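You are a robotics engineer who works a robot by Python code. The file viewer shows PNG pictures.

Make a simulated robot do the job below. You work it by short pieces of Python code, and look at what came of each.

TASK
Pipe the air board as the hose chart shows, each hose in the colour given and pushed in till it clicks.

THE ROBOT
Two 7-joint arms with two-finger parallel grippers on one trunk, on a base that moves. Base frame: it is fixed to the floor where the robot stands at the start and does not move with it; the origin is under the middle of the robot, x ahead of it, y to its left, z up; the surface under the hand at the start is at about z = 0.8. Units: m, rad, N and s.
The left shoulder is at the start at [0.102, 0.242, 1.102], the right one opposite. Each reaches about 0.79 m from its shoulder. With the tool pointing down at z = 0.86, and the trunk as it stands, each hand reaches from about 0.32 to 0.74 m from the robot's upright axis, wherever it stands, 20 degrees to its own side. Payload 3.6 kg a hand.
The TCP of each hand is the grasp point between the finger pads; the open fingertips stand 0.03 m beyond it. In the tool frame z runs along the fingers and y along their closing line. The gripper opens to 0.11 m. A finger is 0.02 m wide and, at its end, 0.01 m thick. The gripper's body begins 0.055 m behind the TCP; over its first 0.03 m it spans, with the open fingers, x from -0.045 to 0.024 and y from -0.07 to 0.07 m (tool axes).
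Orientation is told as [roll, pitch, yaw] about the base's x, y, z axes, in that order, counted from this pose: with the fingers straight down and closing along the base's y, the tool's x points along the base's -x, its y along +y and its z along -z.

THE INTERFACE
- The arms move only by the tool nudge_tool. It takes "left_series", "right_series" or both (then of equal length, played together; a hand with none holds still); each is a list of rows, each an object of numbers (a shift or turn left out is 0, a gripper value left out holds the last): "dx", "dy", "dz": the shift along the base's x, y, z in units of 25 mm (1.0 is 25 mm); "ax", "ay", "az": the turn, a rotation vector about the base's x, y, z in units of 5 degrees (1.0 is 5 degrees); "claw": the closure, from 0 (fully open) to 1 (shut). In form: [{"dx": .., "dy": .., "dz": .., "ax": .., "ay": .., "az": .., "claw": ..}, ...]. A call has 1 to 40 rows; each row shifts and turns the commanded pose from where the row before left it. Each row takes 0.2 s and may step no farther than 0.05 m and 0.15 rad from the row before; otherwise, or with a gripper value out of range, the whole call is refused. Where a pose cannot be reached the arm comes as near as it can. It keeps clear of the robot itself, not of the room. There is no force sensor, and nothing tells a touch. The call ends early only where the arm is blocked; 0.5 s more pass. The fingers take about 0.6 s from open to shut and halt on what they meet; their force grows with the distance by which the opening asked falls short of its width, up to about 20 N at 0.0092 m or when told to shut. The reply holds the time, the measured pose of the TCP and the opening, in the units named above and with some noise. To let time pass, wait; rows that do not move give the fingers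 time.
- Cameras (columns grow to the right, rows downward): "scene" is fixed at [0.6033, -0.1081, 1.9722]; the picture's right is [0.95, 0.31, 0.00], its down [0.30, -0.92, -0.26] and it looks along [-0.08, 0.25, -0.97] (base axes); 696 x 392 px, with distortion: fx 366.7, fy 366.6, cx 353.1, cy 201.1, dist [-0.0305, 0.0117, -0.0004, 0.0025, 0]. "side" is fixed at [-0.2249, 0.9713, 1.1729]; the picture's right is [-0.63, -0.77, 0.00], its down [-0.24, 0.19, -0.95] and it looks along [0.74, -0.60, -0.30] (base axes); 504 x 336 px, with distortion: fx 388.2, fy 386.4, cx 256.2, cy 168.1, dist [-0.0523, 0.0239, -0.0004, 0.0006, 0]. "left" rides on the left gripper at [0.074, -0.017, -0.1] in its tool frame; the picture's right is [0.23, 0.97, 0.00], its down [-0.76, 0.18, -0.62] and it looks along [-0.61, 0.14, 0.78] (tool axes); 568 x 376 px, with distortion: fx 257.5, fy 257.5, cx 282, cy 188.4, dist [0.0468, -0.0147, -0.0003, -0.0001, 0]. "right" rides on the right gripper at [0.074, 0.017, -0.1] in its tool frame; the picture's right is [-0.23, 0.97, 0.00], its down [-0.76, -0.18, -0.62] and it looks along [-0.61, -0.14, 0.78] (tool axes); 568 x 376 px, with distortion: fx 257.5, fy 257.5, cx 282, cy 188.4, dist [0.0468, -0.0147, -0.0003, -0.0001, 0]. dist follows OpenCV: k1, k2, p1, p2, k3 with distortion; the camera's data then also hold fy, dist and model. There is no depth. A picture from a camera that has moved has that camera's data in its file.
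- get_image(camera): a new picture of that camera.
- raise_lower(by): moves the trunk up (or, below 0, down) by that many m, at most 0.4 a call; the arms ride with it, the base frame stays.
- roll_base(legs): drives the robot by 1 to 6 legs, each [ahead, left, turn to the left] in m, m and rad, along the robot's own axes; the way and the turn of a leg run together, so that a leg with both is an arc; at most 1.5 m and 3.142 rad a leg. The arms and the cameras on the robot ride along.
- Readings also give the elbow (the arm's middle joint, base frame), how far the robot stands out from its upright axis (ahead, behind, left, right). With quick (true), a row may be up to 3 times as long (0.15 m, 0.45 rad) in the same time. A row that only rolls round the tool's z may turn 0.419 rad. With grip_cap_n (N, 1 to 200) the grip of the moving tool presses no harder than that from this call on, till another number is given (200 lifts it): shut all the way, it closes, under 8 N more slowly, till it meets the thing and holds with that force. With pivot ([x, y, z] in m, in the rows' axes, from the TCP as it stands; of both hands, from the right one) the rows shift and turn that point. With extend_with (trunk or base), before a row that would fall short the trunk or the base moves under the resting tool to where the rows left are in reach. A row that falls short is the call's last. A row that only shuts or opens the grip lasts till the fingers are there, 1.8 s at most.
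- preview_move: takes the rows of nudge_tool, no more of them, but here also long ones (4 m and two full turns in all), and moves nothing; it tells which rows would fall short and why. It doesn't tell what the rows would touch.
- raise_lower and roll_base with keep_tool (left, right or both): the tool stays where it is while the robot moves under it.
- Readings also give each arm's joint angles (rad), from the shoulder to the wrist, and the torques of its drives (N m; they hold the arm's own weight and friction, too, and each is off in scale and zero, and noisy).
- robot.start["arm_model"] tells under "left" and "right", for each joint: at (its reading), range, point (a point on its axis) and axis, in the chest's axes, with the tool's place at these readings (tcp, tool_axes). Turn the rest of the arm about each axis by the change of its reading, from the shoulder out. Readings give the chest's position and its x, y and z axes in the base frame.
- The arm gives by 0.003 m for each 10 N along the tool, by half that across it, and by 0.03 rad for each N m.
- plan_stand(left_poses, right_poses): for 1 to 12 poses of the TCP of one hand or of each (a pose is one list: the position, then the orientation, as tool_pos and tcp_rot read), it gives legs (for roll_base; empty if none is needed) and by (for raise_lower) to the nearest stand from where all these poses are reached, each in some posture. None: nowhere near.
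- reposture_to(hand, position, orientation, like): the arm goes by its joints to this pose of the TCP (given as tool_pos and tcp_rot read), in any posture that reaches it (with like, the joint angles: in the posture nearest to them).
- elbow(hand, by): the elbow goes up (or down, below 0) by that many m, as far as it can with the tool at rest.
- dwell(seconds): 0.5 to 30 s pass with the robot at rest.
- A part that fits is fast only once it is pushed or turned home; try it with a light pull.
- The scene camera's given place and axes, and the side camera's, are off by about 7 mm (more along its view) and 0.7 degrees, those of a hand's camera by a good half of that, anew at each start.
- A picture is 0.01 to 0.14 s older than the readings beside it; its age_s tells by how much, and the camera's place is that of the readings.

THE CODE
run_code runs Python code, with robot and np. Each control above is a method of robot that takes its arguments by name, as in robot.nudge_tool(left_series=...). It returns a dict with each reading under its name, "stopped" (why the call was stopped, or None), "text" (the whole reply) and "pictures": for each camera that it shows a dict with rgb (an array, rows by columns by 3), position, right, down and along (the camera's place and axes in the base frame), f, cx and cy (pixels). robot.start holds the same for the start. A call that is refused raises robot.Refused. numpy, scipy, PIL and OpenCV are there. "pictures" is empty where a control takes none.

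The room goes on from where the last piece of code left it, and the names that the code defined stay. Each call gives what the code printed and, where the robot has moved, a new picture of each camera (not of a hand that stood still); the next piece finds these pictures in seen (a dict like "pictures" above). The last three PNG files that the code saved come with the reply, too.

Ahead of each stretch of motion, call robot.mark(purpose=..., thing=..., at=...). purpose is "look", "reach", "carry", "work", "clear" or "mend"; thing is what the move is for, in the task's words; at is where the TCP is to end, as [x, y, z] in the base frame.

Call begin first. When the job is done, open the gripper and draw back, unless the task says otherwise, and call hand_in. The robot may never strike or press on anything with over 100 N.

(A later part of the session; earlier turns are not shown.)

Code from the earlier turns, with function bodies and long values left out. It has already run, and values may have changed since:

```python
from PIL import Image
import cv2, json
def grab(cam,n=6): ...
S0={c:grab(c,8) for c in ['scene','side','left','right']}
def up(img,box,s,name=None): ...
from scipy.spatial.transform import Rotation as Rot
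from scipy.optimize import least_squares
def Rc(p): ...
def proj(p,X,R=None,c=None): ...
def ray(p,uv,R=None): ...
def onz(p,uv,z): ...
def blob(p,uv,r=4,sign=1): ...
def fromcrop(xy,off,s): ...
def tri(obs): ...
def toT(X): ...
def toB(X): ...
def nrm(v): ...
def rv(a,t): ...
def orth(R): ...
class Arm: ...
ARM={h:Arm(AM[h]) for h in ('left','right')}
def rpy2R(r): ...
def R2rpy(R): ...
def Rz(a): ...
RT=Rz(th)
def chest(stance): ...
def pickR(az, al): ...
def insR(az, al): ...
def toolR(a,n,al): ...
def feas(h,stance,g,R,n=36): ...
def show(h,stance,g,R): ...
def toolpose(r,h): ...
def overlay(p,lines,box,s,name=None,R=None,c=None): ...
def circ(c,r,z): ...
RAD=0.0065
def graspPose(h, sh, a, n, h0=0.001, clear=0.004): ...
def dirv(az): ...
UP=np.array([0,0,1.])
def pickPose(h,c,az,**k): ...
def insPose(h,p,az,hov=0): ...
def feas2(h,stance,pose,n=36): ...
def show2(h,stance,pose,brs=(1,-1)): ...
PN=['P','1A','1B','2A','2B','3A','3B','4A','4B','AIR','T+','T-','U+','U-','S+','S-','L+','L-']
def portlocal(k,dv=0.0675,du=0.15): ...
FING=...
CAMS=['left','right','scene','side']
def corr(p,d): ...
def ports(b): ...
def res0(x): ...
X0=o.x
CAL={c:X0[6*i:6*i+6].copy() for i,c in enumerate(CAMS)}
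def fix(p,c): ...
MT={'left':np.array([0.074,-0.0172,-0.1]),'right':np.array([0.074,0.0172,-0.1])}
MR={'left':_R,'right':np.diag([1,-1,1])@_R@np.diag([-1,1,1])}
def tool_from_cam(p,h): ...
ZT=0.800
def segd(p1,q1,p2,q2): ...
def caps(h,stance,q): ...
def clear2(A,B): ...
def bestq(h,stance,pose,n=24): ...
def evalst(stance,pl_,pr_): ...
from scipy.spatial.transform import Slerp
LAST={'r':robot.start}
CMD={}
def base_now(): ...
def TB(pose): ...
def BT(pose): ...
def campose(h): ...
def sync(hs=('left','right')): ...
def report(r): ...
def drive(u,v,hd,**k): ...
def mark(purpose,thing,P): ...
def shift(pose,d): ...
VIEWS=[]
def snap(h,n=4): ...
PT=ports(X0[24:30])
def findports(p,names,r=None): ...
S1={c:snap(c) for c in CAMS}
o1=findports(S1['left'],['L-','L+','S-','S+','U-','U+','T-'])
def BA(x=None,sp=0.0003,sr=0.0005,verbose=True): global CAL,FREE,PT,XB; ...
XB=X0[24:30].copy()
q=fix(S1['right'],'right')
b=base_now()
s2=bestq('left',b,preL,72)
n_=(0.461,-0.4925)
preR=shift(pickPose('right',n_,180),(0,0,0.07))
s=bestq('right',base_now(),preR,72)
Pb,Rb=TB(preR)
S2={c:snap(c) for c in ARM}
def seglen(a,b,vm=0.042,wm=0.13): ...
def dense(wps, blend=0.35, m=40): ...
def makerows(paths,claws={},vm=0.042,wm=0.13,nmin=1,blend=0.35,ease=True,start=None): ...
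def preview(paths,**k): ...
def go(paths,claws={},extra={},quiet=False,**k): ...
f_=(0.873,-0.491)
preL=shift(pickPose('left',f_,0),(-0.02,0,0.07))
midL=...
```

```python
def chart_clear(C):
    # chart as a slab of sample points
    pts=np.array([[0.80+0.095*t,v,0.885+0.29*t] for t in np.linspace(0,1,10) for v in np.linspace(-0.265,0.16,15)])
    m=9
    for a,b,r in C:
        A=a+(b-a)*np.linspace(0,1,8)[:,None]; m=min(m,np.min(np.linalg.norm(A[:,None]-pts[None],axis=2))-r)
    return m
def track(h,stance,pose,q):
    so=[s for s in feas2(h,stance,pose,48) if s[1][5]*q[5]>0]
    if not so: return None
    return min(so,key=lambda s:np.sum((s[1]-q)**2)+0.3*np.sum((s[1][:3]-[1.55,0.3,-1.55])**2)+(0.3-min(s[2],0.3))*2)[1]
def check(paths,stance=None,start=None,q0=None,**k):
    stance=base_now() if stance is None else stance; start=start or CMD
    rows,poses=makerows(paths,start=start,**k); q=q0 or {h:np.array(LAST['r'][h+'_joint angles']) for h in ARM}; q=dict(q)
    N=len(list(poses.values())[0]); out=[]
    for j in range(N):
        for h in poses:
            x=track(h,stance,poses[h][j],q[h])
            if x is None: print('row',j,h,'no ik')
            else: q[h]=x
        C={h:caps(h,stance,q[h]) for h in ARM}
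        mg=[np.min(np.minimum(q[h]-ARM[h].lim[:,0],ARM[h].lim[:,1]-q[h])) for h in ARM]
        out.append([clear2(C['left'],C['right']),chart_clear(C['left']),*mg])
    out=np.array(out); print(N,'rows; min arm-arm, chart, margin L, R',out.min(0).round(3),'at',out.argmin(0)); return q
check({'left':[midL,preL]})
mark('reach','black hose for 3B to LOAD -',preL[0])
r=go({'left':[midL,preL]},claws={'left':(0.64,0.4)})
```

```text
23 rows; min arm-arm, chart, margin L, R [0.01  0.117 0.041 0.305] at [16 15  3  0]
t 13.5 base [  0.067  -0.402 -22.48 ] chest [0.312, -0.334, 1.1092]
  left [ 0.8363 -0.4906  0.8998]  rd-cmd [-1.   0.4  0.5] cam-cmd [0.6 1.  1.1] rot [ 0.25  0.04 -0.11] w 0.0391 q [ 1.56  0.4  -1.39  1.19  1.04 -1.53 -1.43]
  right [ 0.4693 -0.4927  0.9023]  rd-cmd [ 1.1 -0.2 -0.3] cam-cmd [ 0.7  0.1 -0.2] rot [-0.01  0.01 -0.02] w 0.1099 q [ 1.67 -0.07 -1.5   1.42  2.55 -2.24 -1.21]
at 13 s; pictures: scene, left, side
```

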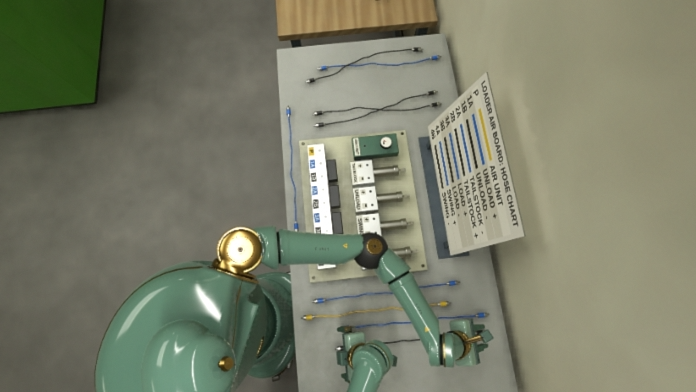

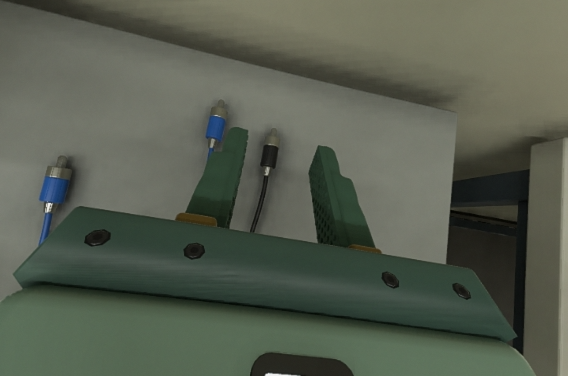

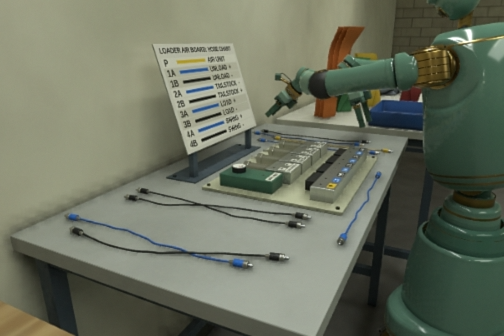

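```python
S3={c:snap(c,6) for c in ARM}
def gam(img,g=0.6): return (255*(img/255.)**g).astype(np.uint8)
up(gam(S3['left']['rgb']),(195,90,345,200),10,'a.png'); up(gam(S3['right']['rgb']),(160,45,310,135),10,'b.png'); up(gam(S3['left']['rgb']),(20,145,100,235),12,'c.png')
```

```text
at 13 s; pictures: a.png, b.png, c.png
```

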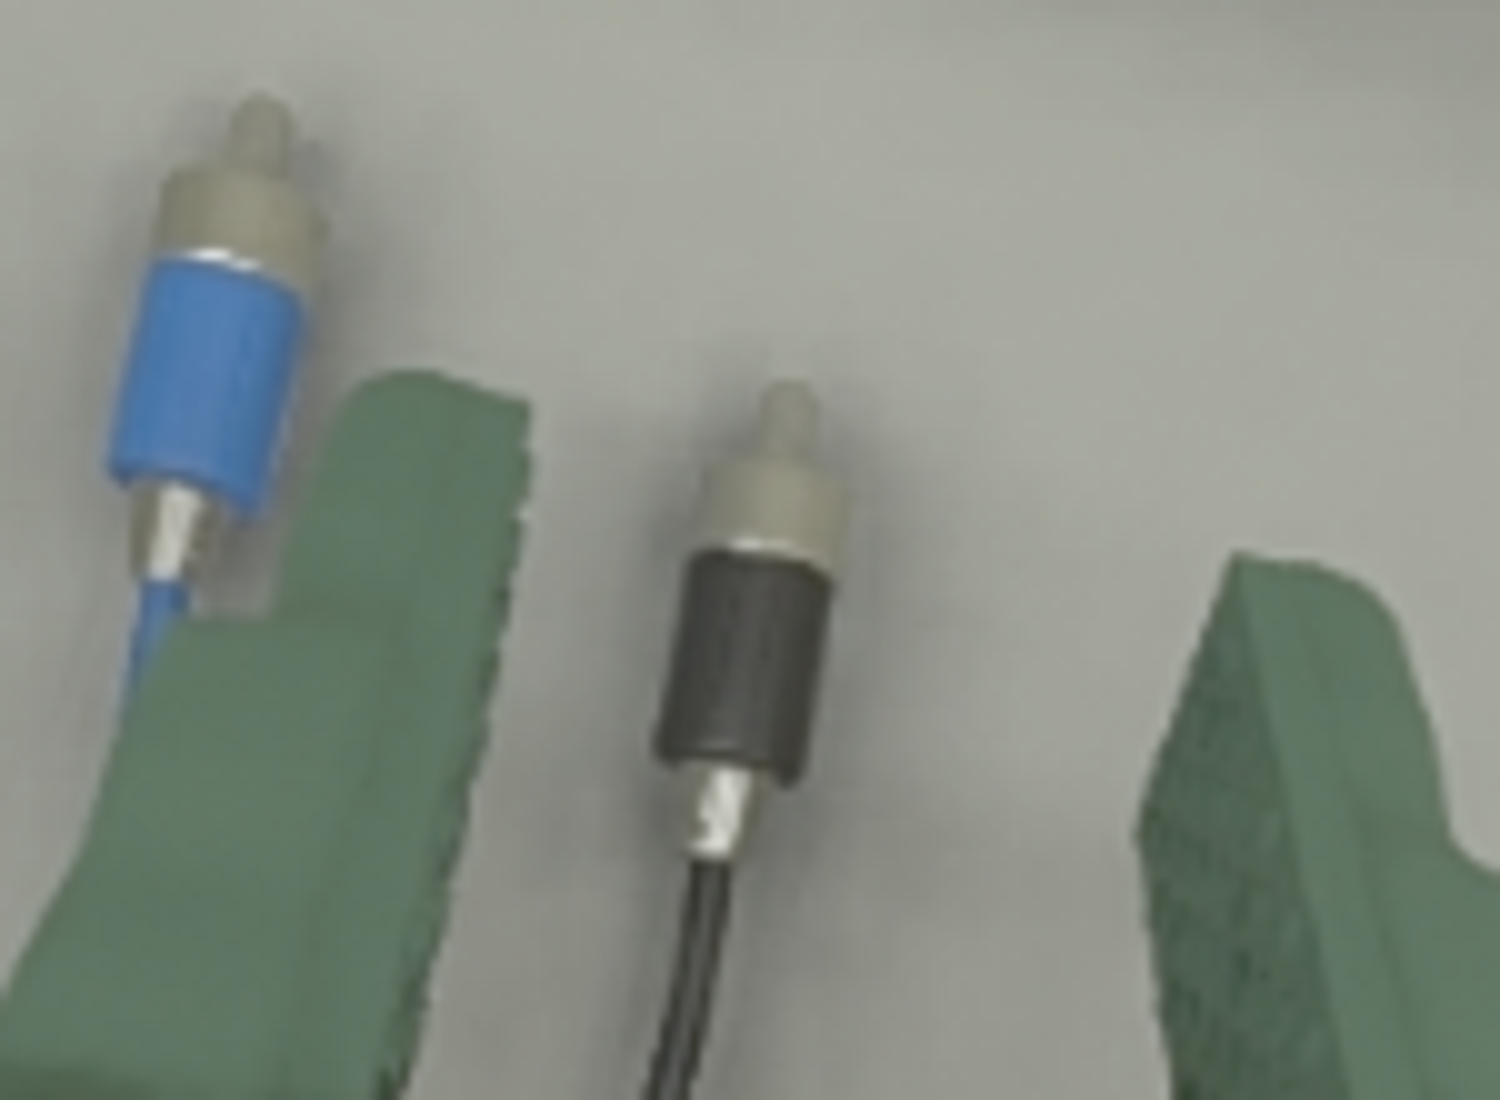

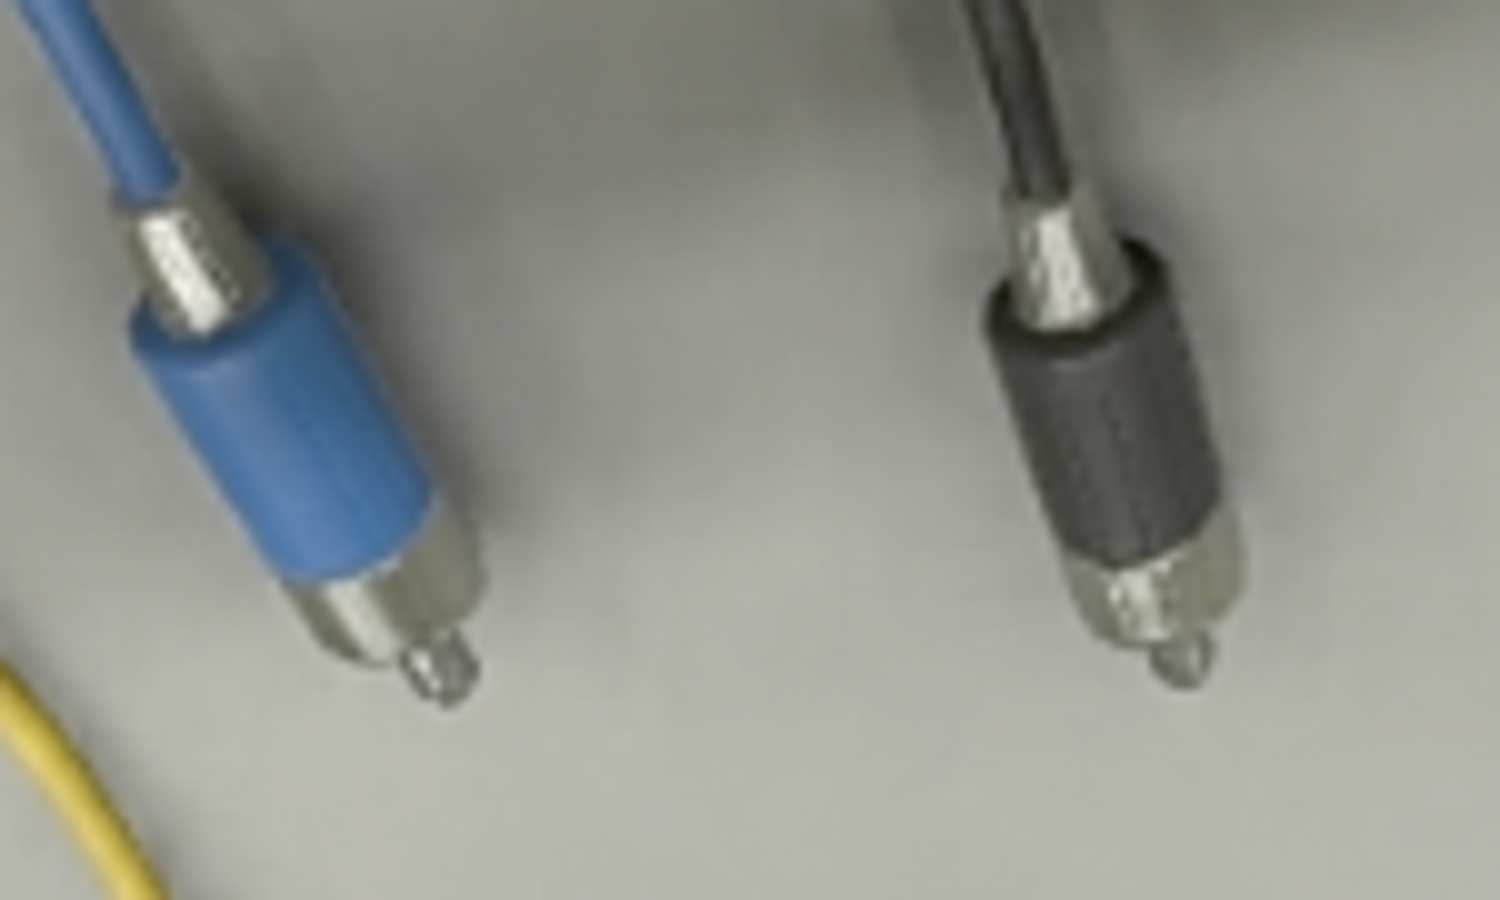

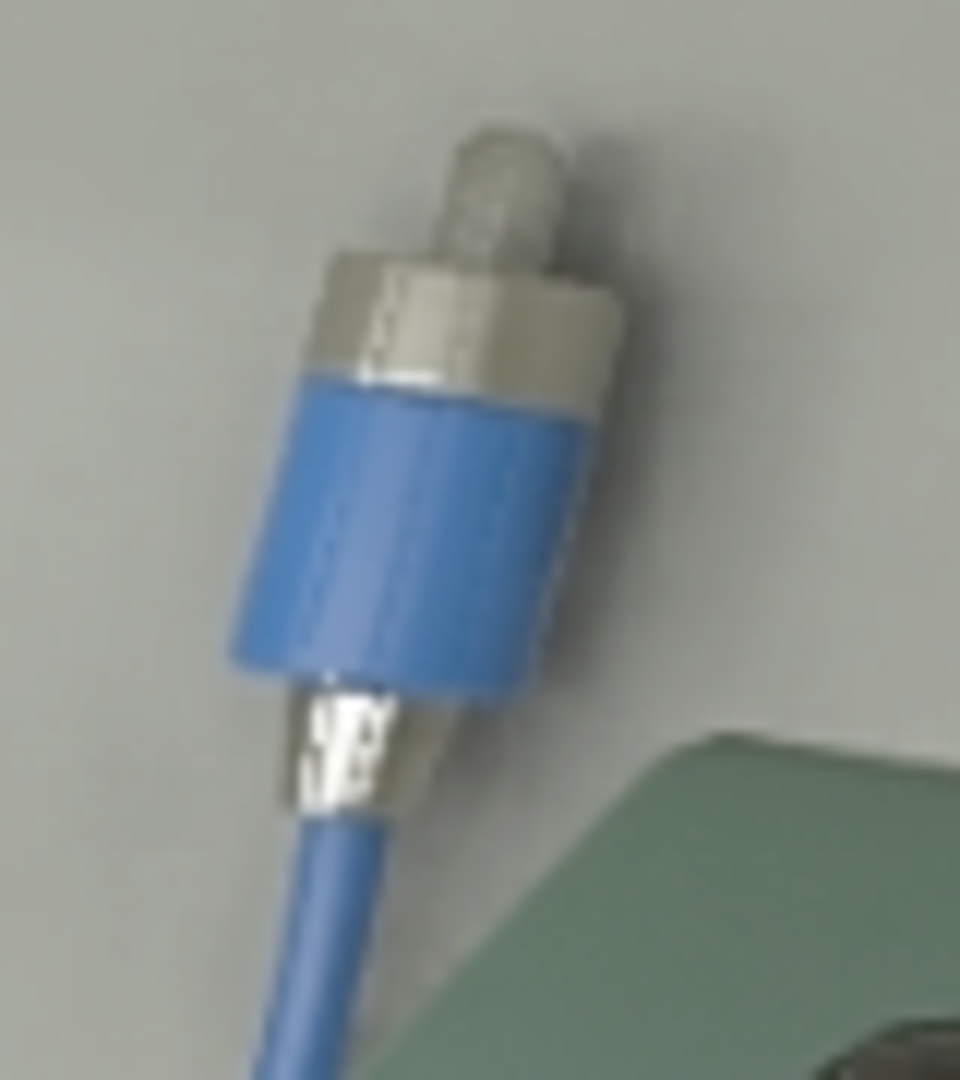

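```python
from scipy.ndimage import map_coordinates, gaussian_filter
def camT(p,h,pose):
    # calibrated camera in the frame of the given tool pose
    R0=pose[1]@MR[h]; c0=pose[0]+pose[1]@MT[h]; d=CAL[h]
    q=dict(p); q['position']=c0+R0@d[:3]; R=R0@Rot.from_rotvec(d[3:]).as_matrix(); q['right'],q['down'],q['along']=R.T; q['pose']=pose; return q
def fixT(p):
    q=fix(p,p['cam']); 
    for k in ('position','right','down','along'): q[k]=RT.T@q[k]
    return q
DIM=dict(rs=0.0025,ls=0.0105,rn=0.0065,ln=0.007,rb=0.00625,lb=0.025,rf0=0.0038,rf1=0.0028,lf=0.0325)
def prof(a,D):
    r=np.zeros_like(a); c=D['ls']-D['rs']
    r=np.where((a>0)&(a<=c),D['rs'],r); r=np.where((a>c)&(a<D['ls']),np.sqrt(np.clip(D['rs']**2-(a-c)**2,0,None)),r)
    r=np.where((a<=0)&(a>-D['ln']),D['rn'],r); r=np.where((a<=-D['ln'])&(a>-D['lb']),D['rb'],r)
    r=np.where((a<=-D['lb'])&(a>-D['lf']),D['rf0']+(D['rf1']-D['rf0'])*(-a-D['lb'])/(D['lf']-D['lb']),r)
    r=np.where((a<=-D['lf'])&(a>-D['lf']-0.015),0.002,r)
    return r
def plugpts(c,sh,a,D):
    w=c-sh; e1=nrm(w-a*(a@w)); e2=np.cross(a,e1); dist=e1@w; X=[];T=[];tag=[]
    def sil(a0,a1,r0,r1,n,t):
        for s in (1,-1):
            for f in np.linspace(0,1,n):
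                r=r0+(r1-r0)*f; ph=np.arccos(r/dist); X.append(sh+a*(a0+(a1-a0)*f)+r*(np.cos(ph)*e1+s*np.sin(ph)*e2)); T.append(a); tag.append(t)
    def cir(a0,r,lo,hi,n,t):
        for ph in np.radians(np.linspace(lo,hi,n)):
            X.append(sh+a*a0+r*(np.cos(ph)*e1+np.sin(ph)*e2)); T.append(-np.sin(ph)*e1+np.cos(ph)*e2); tag.append(t)
    sil(-D['lb']+0.0015,-D['ln']-0.001,D['rb'],D['rb'],12,'b'); sil(-D['ln']+0.001,-0.001,D['rn'],D['rn'],4,'n')
    sil(0.001,D['ls']-D['rs'],D['rs'],D['rs'],6,'s'); sil(-D['lf']+0.001,-D['lb']-0.001,D['rf1'],D['rf0'],4,'f')
    cir(-D['ln'],D['rb'],-70,70,12,'bn'); cir(0,D['rn'],-75,75,12,'n0'); cir(-D['lf'],0.0021,-40,40,3,'fh')
    if a@nrm(w)<-0.25: cir(-D['lb'],D['rb']*0.98,100,260,14,'b1'); cir(-D['lb'],D['rf0'],-60,60,6,'bf')
    else: cir(-D['lb'],D['rb']*0.98,-70,70,12,'b1')
    ct=sh+a*(D['ls']-D['rs']); v=nrm(c-ct); f1=nrm(a-v*(v@a))
    for ph in np.radians(np.linspace(-70,70,7)):
        X.append(ct+D['rs']*(np.cos(ph)*f1+np.sin(ph)*e2)); T.append(-np.sin(ph)*f1+np.cos(ph)*e2); tag.append('t')
    return np.array(X),np.array(T),np.array(tag)
def occl(X,c,hands):
    vis=np.ones(len(X),bool); d=c-X; L=np.linalg.norm(d,axis=1); d=d/L[:,None]
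    t=np.r_[np.arange(0.0005,0.04,0.0007),np.arange(0.04,0.2,0.003)]; Q=X[:,None]+d[:,None]*t[None,:,None]; ok=t[None]<L[:,None]-0.02
    for pose,w in hands:
        Y=(Q-pose[0])@pose[1]; ay=np.abs(Y[...,1])-w/2; m=0.0006
        f=(np.abs(Y[...,0])<0.01+m)&(Y[...,2]<0.03+m)&(Y[...,2]>-0.06)&(ay>-m-0.0003)&(ay<np.where(Y[...,2]>0.008,0.011,0.018))
        f|=(Y[...,2]<-0.055)&(Y[...,2]>-0.085)&(Y[...,0]>-0.045)&(Y[...,0]<0.024)&(np.abs(Y[...,1])<0.07)
        vis&=~(f&ok).any(1)
    return vis
def selfvis(X,c,sh,a,D):
    d=c-X; d/=np.linalg.norm(d,axis=1)[:,None]; t=np.arange(0.0006,0.05,0.0005); Q=X[:,None]+d[:,None]*t[None,:,None]-sh
    A=Q@a; r=np.linalg.norm(Q-A[...,None]*a,axis=2); return ~((r<prof(A,D)+0.0002)&(prof(A,D)>0)&(t[None]>0.0025)|(r<prof(A,D)-0.0004)).any(1)
def edgeimg(q):
    if 'g' not in q: q['g']=gaussian_filter((q['rgbf']/255.)**0.7*255,(0.5,0.5,0))
    return q['g']
def findedges(q,uv,nv,rng):
    g=edgeimg(q); s=np.arange(-rng-0.75,rng+0.76,0.25); tv=np.c_[-nv[:,1],nv[:,0]]; pr=0
    for o in (-0.6,0,0.6):
        pts=uv[:,None]+nv[:,None]*s[None,:,None]+o*tv[:,None]
        pr=pr+np.stack([map_coordinates(g[...,k],[pts[...,1],pts[...,0]],order=1,mode='nearest') for k in range(3)],-1)/3
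    gr=np.linalg.norm(pr[:,4:]-pr[:,:-4],axis=2); s=s[2:-2]
    j=np.argmax(gr[:,1:-1]*np.exp(-0.5*(s[1:-1]/rng)**2),1)+1; i=np.arange(len(j))
    for _ in range(3): j=np.clip(j+(gr[i,np.minimum(j+1,len(s)-1)]>gr[i,j])-1*(gr[i,j-1]>gr[i,j]),1,len(s)-2)
    a,b,c=gr[i,j-1],gr[i,j],gr[i,j+1]; off=np.clip(0.5*(a-c)/np.minimum(a-2*b+c,-1e-6),-1,1)
    return s[j]+0.25*off,b*((j>1)&(j<len(s)-2))
def measure(q,sh,a,D,rng,hands=(),skip=()):
    X,T,tag=plugpts(q['position'],sh,a,D); uv=proj(q,X); t=proj(q,X+T*1e-4)-uv; t/=np.linalg.norm(t,axis=1)[:,None]; nv=np.c_[-t[:,1],t[:,0]]
    H,W=q['rgb'].shape[:2]; vis=selfvis(X,q['position'],sh,a,D)&occl(X,q['position'],hands)&(uv[:,0]>3)&(uv[:,0]<W-3)&(uv[:,1]>3)&(uv[:,1]<H-3)&~np.isin(tag,skip)
    s,m=findedges(q,uv,nv,rng); w=np.clip(m/40,0,1)*vis*(m>6); w*=np.where(np.isin(tag,['b','bn','b1']),1,0.6)
    return uv+nv*s[:,None],nv,w,tag
def azel(az,el): return np.array([np.cos(az)*np.cos(el),np.sin(az)*np.cos(el),np.sin(el)])
def fitplug(views,x0,sig,param=None,rngs=(4,3,2,1.5,1.2,1.2),D=None,skip=()):
    # views: (camera, hands); x=(shoulder xyz, az, el) unless param is given
    D=D or DIM; param=param or (lambda x:(x[:3],azel(x[3],x[4]))); x0=np.array(x0,float); x=x0.copy(); sig=np.array(sig,float)
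    for rng in rngs:
        sh,a=param(x); M=[measure(q,sh,a,D,rng,hd,skip) for q,hd in views]; side=[a@nrm(q['position']-sh)<-0.25 for q,_ in views]
        def res(x):
            sh,a=param(x); r=[(x-x0)/sig]
            for (q,_),(e,nv,w,tag) in zip(views,M):
                X=plugpts(q['position'],sh,a,D)[0]
                d=np.sum((proj(q,X)-e)*nv,1)/0.3 if len(X)==len(e) else np.full(len(e),5.)
                r.append(w*np.sign(d)*np.sqrt(np.log1p((d/rng*1.2)**2))*rng/1.2)
            return np.concatenate(r)
        o=least_squares(res,x,x_scale=np.minimum(sig,0.01),max_nfev=12); x=o.x
    sd=np.sqrt(np.diag(np.linalg.inv(o.jac.T@o.jac))); n=sum((m[2]>0).sum() for m in M)
    return x,sd,(o.cost,int(n))
def drawplug(q,sh,a,hands=(),s=10,half=32,D=None):
    D=D or DIM; X,T,tag=plugpts(q['position'],sh,a,D); vis=selfvis(X,q['position'],sh,a,D)&occl(X,q['position'],hands)
    c=proj(q,sh-a*0.011)[0].round().astype(int); H,W=q['rgb'].shape[:2]; x0=int(np.clip(c[0]-half,0,W-2*half)); y0=int(np.clip(c[1]-half,0,H-2*half))
    im=np.array(up(gam(q['rgb']),(x0,y0,x0+2*half,y0+2*half),s))
    for u in (proj(q,X[vis])-[x0,y0]+.5)*s-.5: cv2.circle(im,tuple(np.round(u).astype(int)),2,(255,0,0),-1)
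    return im
def save(ims,name):
    H=max(i.shape[0] for i in ims); Image.fromarray(np.hstack([np.pad(i,((0,H-i.shape[0]),(0,0),(0,0))) for i in ims])).save(name)
qL=camT(S3['left'],'left',CMD['left']); qR=camT(S3['right'],'right',shift(CMD['right'],(0.0008,0,-0.0001)))
hL=[(qL['pose'],0.039)]; hR=[(qR['pose'],0.11)]
def init2(q,tipuv,feruv,z=None):
    z=ZT+RAD if z is None else z; t,f=onz(q,[tipuv,feruv],z); a=nrm(t-f); return np.r_[f+a*DIM['lf'],np.arctan2(a[1],a[0]),0]
cases=[(qL,hL,fromcrop((792,380),(195,90),10),fromcrop((710,862),(195,90),10)),(qL,hL,fromcrop((268,92),(195,90),10),fromcrop((165,582),(195,90),10)),(qL,hL,fromcrop((515,128),(20,145),12),fromcrop((345,818),(20,145),12)),
 (qR,hR,fromcrop((1188,688),(160,45),10),fromcrop((1042,190),(160,45),10)),(qR,hR,fromcrop((452,703),(160,45),10),fromcrop((150,185),(160,45),10))]
ims=[];FITS=[]
for q,hd,t,f in cases:
    x0=init2(q,t,f); x,sd,c=fitplug([(q,hd)],x0,[.01,.01,1e-5,.2,0.001],rngs=(3,2,1.5,1.2)); FITS.append(x); print(x[:3],np.degrees(x[3:]).round(1),sd*1000,c); ims.append(drawplug(q,x[:3],azel(*x[3:]),hd,s=9))
save(ims[:3],'a.png'); save(ims[3:],'b.png')
```

```text
[ 0.8884 -0.4902  0.8065] [0.6 0. ] [ 0.0774  0.181   0.01   11.4679  0.9995] (np.float64(12.44908925008364), 79)
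[ 0.9025 -0.4419  0.8065] [-0.5  0. ] [ 0.1078  0.1897  0.01   11.269   0.9997] (np.float64(7.303836678897333), 79)
[ 0.8313 -0.3395  0.8065] [ 0.8 -0. ] [0.0857 0.1156 0.01   7.5083 0.9997] (np.float64(6.533030854969307), 69)
[ 0.4431 -0.4903  0.8065] [179.7  -0. ] [0.0764 0.1059 0.01   5.976  0.9966] (np.float64(27.85292947512207), 89)
[ 0.4571 -0.4343  0.8065] [179.3  -0. ] [0.0905 0.1205 0.01   7.7101 0.9986] (np.float64(10.065709385966924), 78)
at 13 s; pictures: a.png, b.png
```

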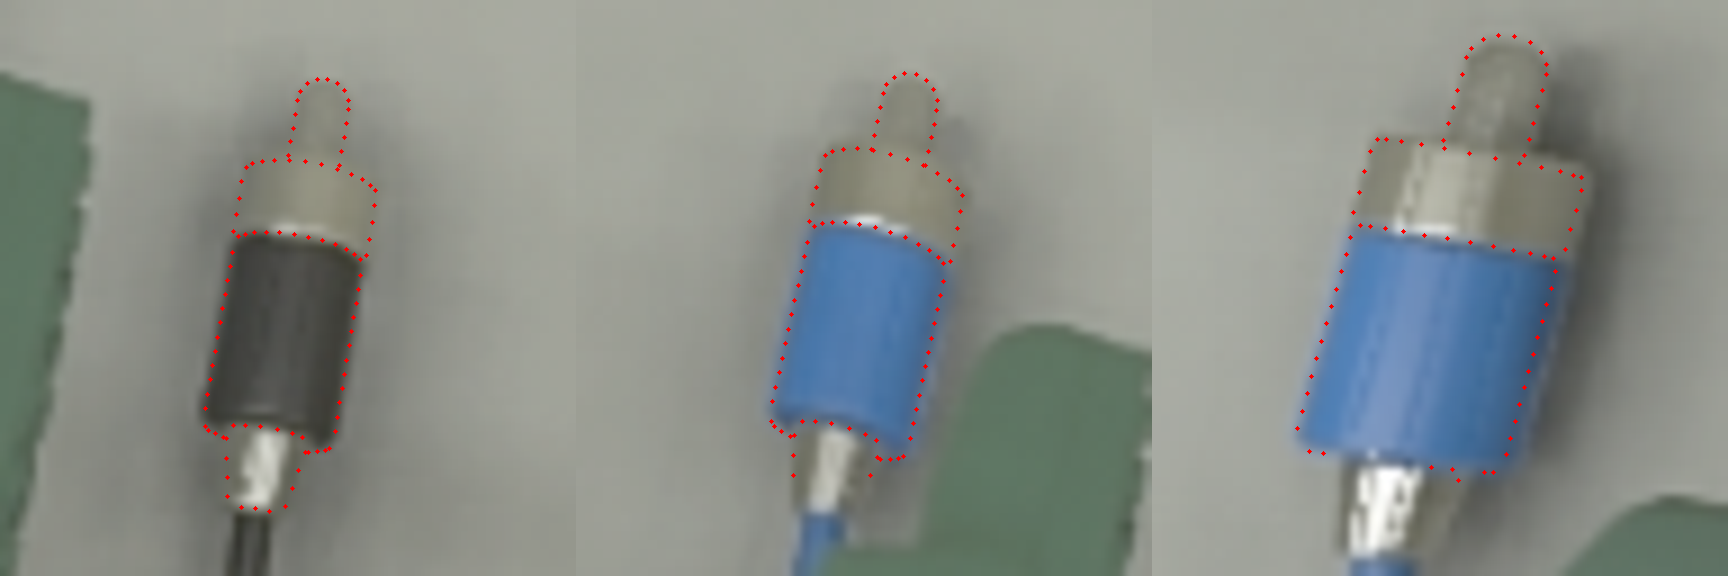

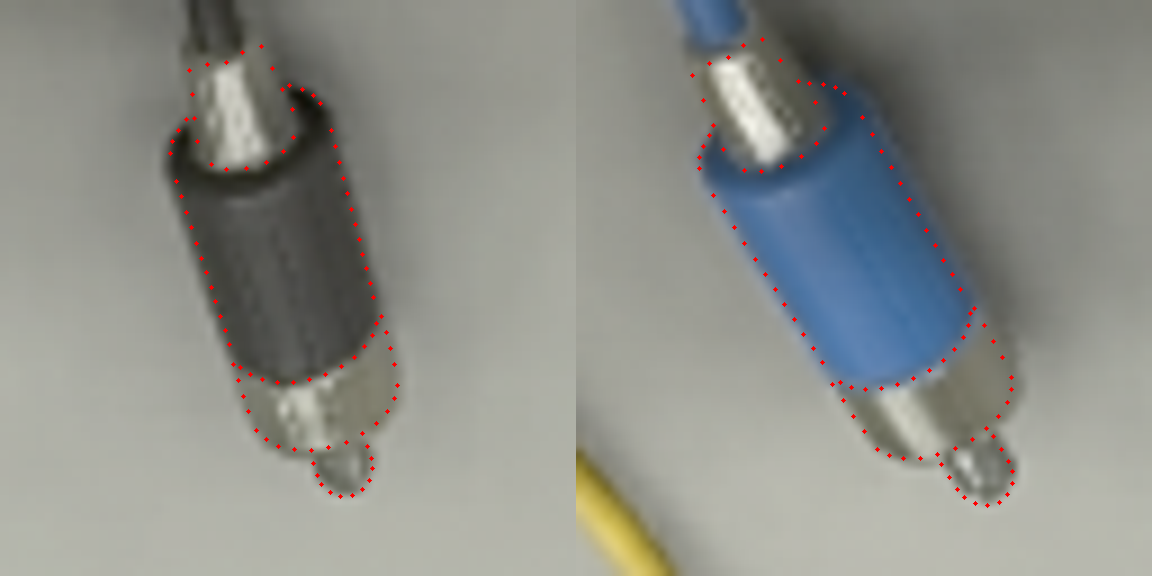

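```python
def fitdims(items,keys,D=None):
    # items: (camera,hands,x,free-mask)
    D=dict(D or DIM); xs=[np.array(it[2]) for it in items]
    for rng in (1.5,1.2,1.2):
        M=[measure(it[0],x[:3],azel(*x[3:]),D,rng,it[1]) for it,x in zip(items,xs)]
        def unpack(y):
            E=dict(D); E.update({k:y[i] for i,k in enumerate(keys)}); o=len(keys); out=[]
            for it,x in zip(items,xs):
                z=x.copy(); m=np.array(it[3],bool); z[m]=y[o:o+m.sum()]; o+=m.sum(); out.append(z)
            return E,out
        def res(y):
            E,zs=unpack(y); r=[(y[:len(keys)]-[DIM[k] for k in keys])/0.001]
            for it,z,(e,nv,w,tag) in zip(items,zs,M):
                d=np.sum((proj(it[0],plugpts(it[0]['position'],z[:3],azel(*z[3:]),E)[0])-e)*nv,1)/0.3; r.append(w*np.sign(d)*np.sqrt(np.log1p(d*d)))
            return np.concatenate(r)
        y0=np.r_[[D[k] for k in keys],np.concatenate([x[np.array(it[3],bool)] for it,x in zip(items,xs)])]
        o=least_squares(res,y0,x_scale=0.001,max_nfev=15); D,xs=unpack(o.x)
    return D,xs
D1,xs=fitdims([(q,hd,x,[1,1,0,1,0]) for (q,hd,_,_),x in zip(cases,FITS)],list(DIM)); print({k:round(v*1000,2) for k,v in D1.items()}); DIM.update(D1); FITS=xs
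names=['R4f','R3f','R1f','R4n','R3n']; OB3={'left':{},'right':{}}
def ctr(x): return x[:3]-0.016*azel(*x[3:])
for nm,(q,_,_,_),x in zip(names,cases,FITS): OB3[q['cam']][nm]=proj(q,ctr(x))[0]
def addplug(V,nm,x0,hands=()):
    q=fixT(V['p']); x,sd,c=fitplug([(q,hands)],x0,[.01,.01,1e-5,.05,0.001],rngs=(3,2,1.5,1.2)); V['obs'][nm]=proj(q,ctr(x))[0]; print(nm,V['cam'],x[:3],np.degrees(x[3]).round(1),c); return drawplug(q,x[:3],azel(*x[3:]),hands,s=9,half=18)
X_=dict(zip(names,FITS)); X_['R1n']=np.array([0.388,-0.348,0.8065,np.pi,0]); X_['R2n']=np.array([0.350,-0.3935,0.8065,np.pi,0]); X_['R2f']=np.array([0.793,-0.397,0.8065,0,0])
ims=[addplug(VIEWS[1],'R3n',X_['R3n']),addplug(VIEWS[1],'R1n',X_['R1n']),addplug(VIEWS[5],'R4n',X_['R4n']),addplug(VIEWS[5],'R1f',X_['R1f']),addplug(VIEWS[4],'R1f',X_['R1f'])]
for h,q in (('left',qL),('right',qR)):
    p=dict(S3[h]); P_,R_=TB(q['pose']); p['position']=P_+R_@MT[h]; p['right'],p['down'],p['along']=(R_@MR[h]).T
    VIEWS.append(dict(cam=h,p=p,obs=OB3[h]))
ims.append(addplug(VIEWS[-1],'R1n',X_['R1n']))
save(ims,'a.png')
BA(sp=0.0009,sr=0.001)
```

```text
{'rs': np.float64(2.65), 'ls': np.float64(9.77), 'rn': np.float64(6.79), 'ln': np.float64(7.64), 'rb': np.float64(6.58), 'lb': np.float64(25.07), 'rf0': np.float64(3.71), 'rf1': np.float64(3.28), 'lf': np.float64(32.8)}
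R3n right [ 0.4587 -0.4338  0.8065] 179.9 (np.float64(9.947192565939108), 84)
R1n right [ 0.3872 -0.347   0.8065] 179.9 (np.float64(9.068536980735132), 79)
R4n right [ 0.4436 -0.4927  0.8065] 180.2 (np.float64(4.6912674708018045), 71)
R1f right [ 0.8255 -0.3391  0.8065] 2.5 (np.float64(10.479644613055992), 84)
R1f left [ 0.8289 -0.3371  0.8065] 1.8 (np.float64(4.714086892321611), 83)
R1n right [ 0.3859 -0.3477  0.8065] 180.4 (np.float64(8.39554569549159), 87)
cal mm/mrad
 [[  1.48  -0.12  -1.23   2.76  -0.42  -4.28]
 [  1.36  -4.91  -1.48  -1.04  -1.28  -0.23]
 [  0.39   4.88   6.22  -4.81   0.67  -5.78]
 [  0.46   2.3    2.62 -14.21  -0.06   5.05]] 
sd [0.33 0.39 0.47 1.95 1.62 1.58 0.36 0.58 0.55 1.87 1.68 1.67]
board [[0.4443 0.1288 0.8425]] 24.79502877918871 [0.0674 0.1497] sd [0.81 0.76 0.77 1.74 0.14 0.13] cost 20.809399716535907
view offsets
 [[-1.25  0.12  0.46 -0.07  0.03 -0.19]
 [ 0.5   0.35 -0.61 -0.08 -0.05 -0.37]
 [ 0.49 -1.75 -0.64  0.34 -0.12  0.07]
 [ 0.82  0.15 -0.2  -0.04  0.22  0.38]
 [ 0.2   0.56  0.17 -0.12  0.08 -0.1 ]
 [ 0.17 -0.56 -0.4   0.14 -0.01  0.06]]
[(0, 'left', np.float64(0.054204320720580415)), (1, 'right', np.float64(0.10896474159400016)), (2, 'scene', np.float64(0.09917495550441686)), (3, 'side', np.float64(0.07429768594115775)), (4, 'left', np.float64(0.14210819483571885)), (5, 'right', np.float64(0.21513107341344048)), (6, 'left', np.float64(0.12343016929098434)), (7, 'right', np.float64(0.12648081679722636)), ('fing', 'left', [[0.2, -0.6], [-0.1, 0.3], [0.1, -0.3], [-0.3, 1.2]]), ('fing', 'right', [[-0.1, -1.0], [1.1, 1.0], [-0.5, -1.0], [-0.3, 1.5]])]
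{'R1f': array([ 0.815 , -0.3376,  0.8022]), 'R1n': array([ 0.4028, -0.3475,  0.8055]), 'R3n': array([ 0.4738, -0.4351,  0.8057]), 'R4n': array([ 0.46  , -0.4911,  0.8065]), 's1': array([0.388 , 0.1749, 0.8056]), 's2': array([0.731 , 0.1761, 0.8068]), 's3': array([ 0.7312, -0.2761,  0.8082]), 's4': array([ 0.3896, -0.2763,  0.8111])}
at 13 s; pictures: a.png
```

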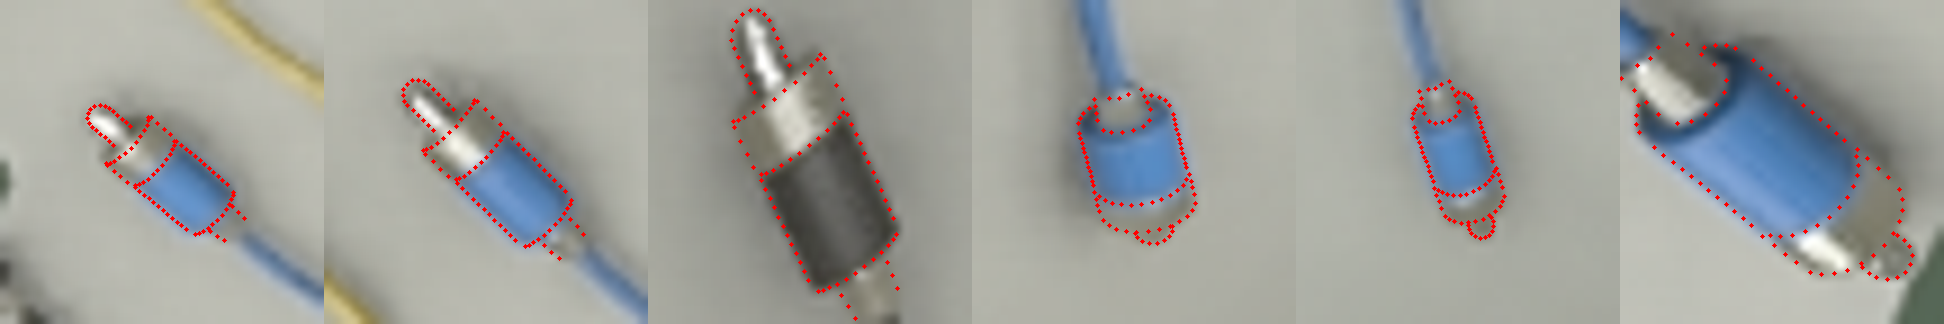

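```python
RAD=0.0066; ZT=0.7998
def locate(h,p,x0,w,sig=(.01,.01,1e-5,.2,0.001),rngs=(3,2,1.5,1.2),pose=None):
    q=camT(p,h,pose or CMD[h]); hd=[(q['pose'],w)]; x0=np.array(x0,float)
    x,sd,c=fitplug([(q,hd)],x0,sig,rngs=rngs); print(h,'plug',x[:3].round(4),np.degrees(x[3:]).round(1),'sd',(sd*1000).round(2),c)
    return x,drawplug(q,x[:3],azel(*x[3:]),hd,s=9)
def pickFrom(h,x,h0=0.0008,clear=0.004): return graspPose(h,np.r_[x[:2],ZT+RAD],azel(x[3],0),UP,h0=h0,clear=clear)
xL,_=locate('left',S3['left'],np.r_[FITS[0][:2],ZT+RAD,FITS[0][3],0],0.039); xR,_=locate('right',S3['right'],np.r_[FITS[3][:2],ZT+RAD,FITS[3][3],0],0.11)
gL=pickFrom('left',xL); gR=pickFrom('right',xR)
mark('reach','black hose for 3B to LOAD -',gR[0])
r=go({'left':[shift(gL,(-0.004,0,0.02)),gL],'right':[shift(gR,(0,0,0.02)),gR]},claws={'right':0.64},vm=0.016)
S4={c:snap(c,4) for c in ARM}
xL2,a=locate('left',S4['left'],xL,0.039,sig=(.003,.003,.003,.05,.001)); xR2,b=locate('right',S4['right'],xR,0.039,sig=(.003,.003,.003,.05,.001)); save([a,b],'a.png')
print(r['left_joint torques'],r['right_joint torques'])
```

```text
left plug [ 0.8887 -0.4902  0.8064] [0.6 0. ] sd [ 0.08  0.18  0.01 10.77  1.  ] (np.float64(9.551521705814155), 79)
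right plug [ 0.4423 -0.4905  0.8064] [180.  -0.] sd [0.08 0.08 0.01 4.95 1.  ] (np.float64(11.001785561214792), 88)
t 15.7 base [  0.067  -0.402 -22.48 ] chest [0.3119, -0.3339, 1.1092]
  left [ 0.8568 -0.4893  0.8301]  rd-cmd [0.3 1.3 1.2] cam-cmd [0.9 1.9 1.7] rot [ 0.2   0.07 -0.24] w 0.0391 q [ 1.48  0.31 -1.43  0.95  0.91 -1.29 -1.51]
  right [ 0.4669 -0.4905  0.8329]  rd-cmd [ 0.9 -0.   0.7] cam-cmd [ 1.4  1.1 -0.3] rot [0.11 0.11 0.07] w 0.0394 q [ 1.5  -0.08 -1.52  1.37  2.34 -2.18 -1.29]
left plug [ 0.8881 -0.491   0.8033] [0.5 0. ] sd [0.26 0.2  0.89 8.45 1.  ] (np.float64(7.655318334270538), 75)
right plug [ 0.442  -0.4909  0.8054] [179.9   0. ] sd [0.52 0.13 0.38 5.61 0.99] (np.float64(8.419189766393512), 64)
[18.97, 0.49, 5.52, 1.92, -0.53, -0.05, -0.03] [13.64, -1.2, 5.31, 1.81, 0.18, 0.24, -0.05]
at 16 s; pictures: scene, right, left, side, a.png
```

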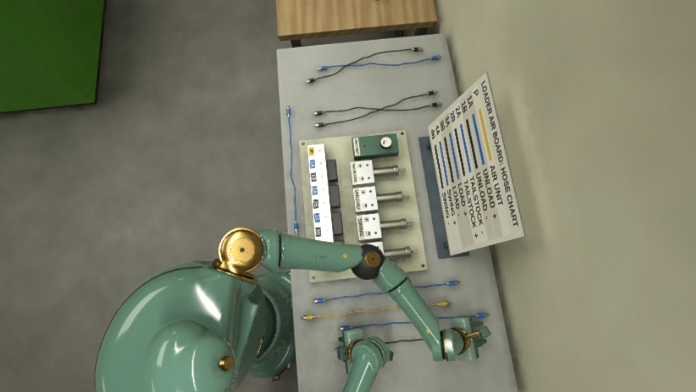

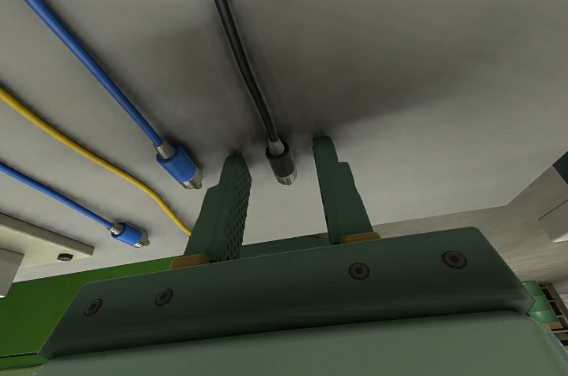

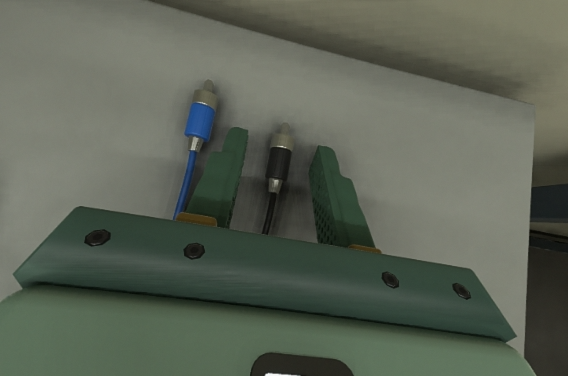

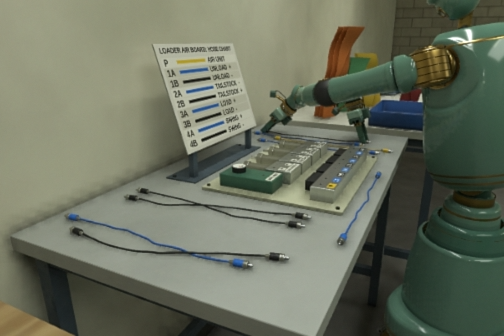

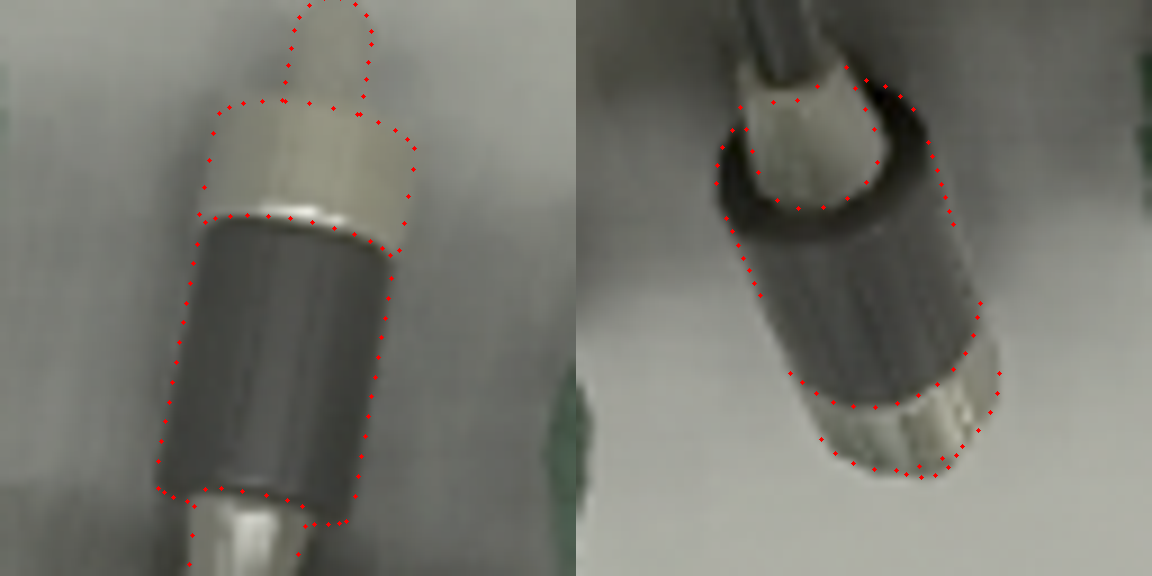

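```python
def flow(p0,p1,box):
    x0,y0,x1,y1=box; a=gaussian_filter(p0['rgbf'].mean(2),0.8).astype(np.float32); b=gaussian_filter(p1['rgbf'].mean(2),0.8).astype(np.float32)
    W=np.array([[1,0,x0],[0,1,y0]],np.float32); _,W=cv2.findTransformECC(a[y0:y1,x0:x1],b,W,cv2.MOTION_TRANSLATION,(3,100,1e-6),None,1); return W[:,2]-[x0,y0]
c0={h:CMD[h] for h in ARM}
r=go({'left':[shift(gL,(-0.0005,-0.0006,-0.0024))],'right':[shift(gR,(0,-0.0003,-0.0012))]},nmin=2)
S5={c:snap(c,4) for c in ARM}
for h,boxes in (('left',[(183,75,222,150),(265,120,300,195),(515,85,550,120)]),('right',[(145,135,205,192),(262,135,302,190),(105,215,152,250)])):
    q0=camT(S4[h],h,c0[h]); q1=camT(S5[h],h,CMD[h])
    for b in boxes:
        c=[(b[0]+b[2])/2,(b[1]+b[3])/2]; X=onz(q0,c,0.806); print(h,b,flow(S4[h],S5[h],b).round(2),'expected',(proj(q1,X)[0]-c).round(2))
print(r['left_joint torques'],r['right_joint torques'])
```

```text
t 16.3 base [  0.067  -0.402 -22.48 ] chest [0.3117, -0.3337, 1.1093]
  left [ 0.8546 -0.4888  0.8271]  rd-cmd [-1.4  2.3  0.6] cam-cmd [-0.6  2.3  3.1] rot [ 0.11  0.   -0.3 ] w 0.0391 q [ 1.48  0.31 -1.43  0.96  0.9  -1.29 -1.5 ]
  right [ 0.4669 -0.4914  0.8308]  rd-cmd [ 1.  -0.6 -0.2] cam-cmd [ 1.2 -0.2 -1.3] rot [ 0.   -0.06  0.06] w 0.0391 q [ 1.5  -0.07 -1.52  1.38  2.34 -2.18 -1.29]
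left (183, 75, 222, 150) [ 0.45 -4.19] expected [-1.53 -2.8 ]
left (265, 120, 300, 195) [ 1.43 -3.29] expected [-0.18 -1.95]
left (515, 85, 550, 120) [ 3.86 -2.72] expected [ 3.22 -2.39]
right (145, 135, 205, 192) [-1.26  0.44] expected [-0.81  1.84]
right (262, 135, 302, 190) [-0.73  0.53] expected [-0.35  1.75]
right (105, 215, 152, 250) [-1.14  0.52] expected [-0.7   1.44]
[18.08, 0.44, 4.96, 1.92, -0.52, 0.0, -0.02] [12.23, -0.69, 4.4, 1.47, -0.02, 0.01, -0.06]
at 16 s; pictures: scene, side
```

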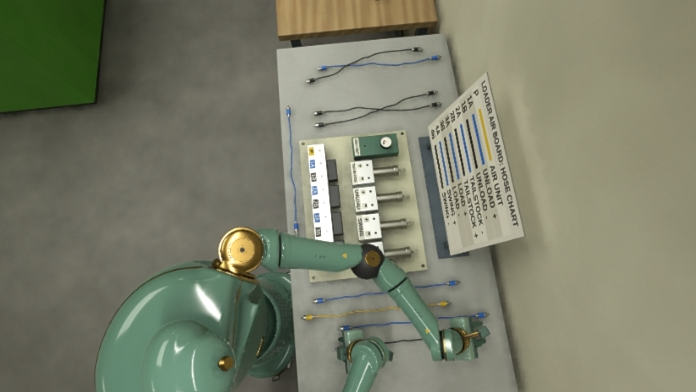

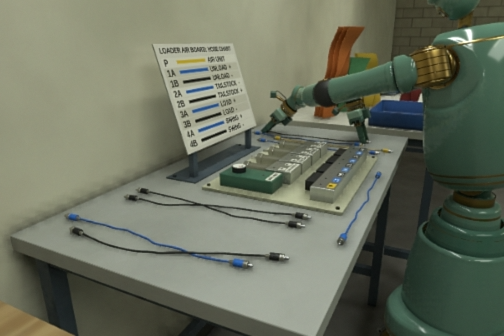

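```python
mark('reach','black hose for 3B to LOAD -',gR[0])
r=robot.nudge_tool(left_series=[{'claw':1.0}],right_series=[{'claw':1.0}]); report(r)
S6={c:snap(c,4) for c in ARM}
xL3,a=locate('left',S6['left'],xL2,r['left_grip_width'],sig=(.003,.003,.003,.05,.001)); xR3,b=locate('right',S6['right'],xR2,r['right_grip_width'],sig=(.003,.003,.003,.05,.001)); save([a,b],'a.png')
print(r['left_joint torques'],r['right_joint torques'])
```

```text
t 17.3 base [  0.067  -0.402 -22.48 ] chest [0.3118, -0.3341, 1.1092]
  left [ 0.8539 -0.4898  0.8277]  rd-cmd [-2.1  1.3  1.2] cam-cmd [-0.   1.6  2. ] rot [ 0.08 -0.04 -0.09] w 0.0128 q [ 1.48  0.31 -1.43  0.96  0.9  -1.29 -1.5 ]
  right [ 0.4673 -0.4916  0.8308]  rd-cmd [ 1.3 -0.9 -0.2] cam-cmd [ 1.6 -0.5 -1.3] rot [-0.   -0.01  0.05] w 0.0131 q [ 1.5  -0.08 -1.52  1.37  2.34 -2.18 -1.29]
left plug [ 0.8883 -0.4908  0.8062] [0.4 0. ] sd [ 0.46  0.29  1.45 11.4   1.  ] (np.float64(2.648159884743236), 36)
right plug [ 0.4421 -0.4906  0.8053] [180.1   0. ] sd [ 1.23  0.41  0.91 10.08  1.  ] (np.float64(2.162511490835401), 31)
[17.13, 0.6, 4.3, 1.72, -0.24, -0.16, 0.0] [13.45, -0.93, 4.71, 1.53, 0.06, 0.2, -0.03]
at 17 s; pictures: scene, right, left, side, a.png
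```

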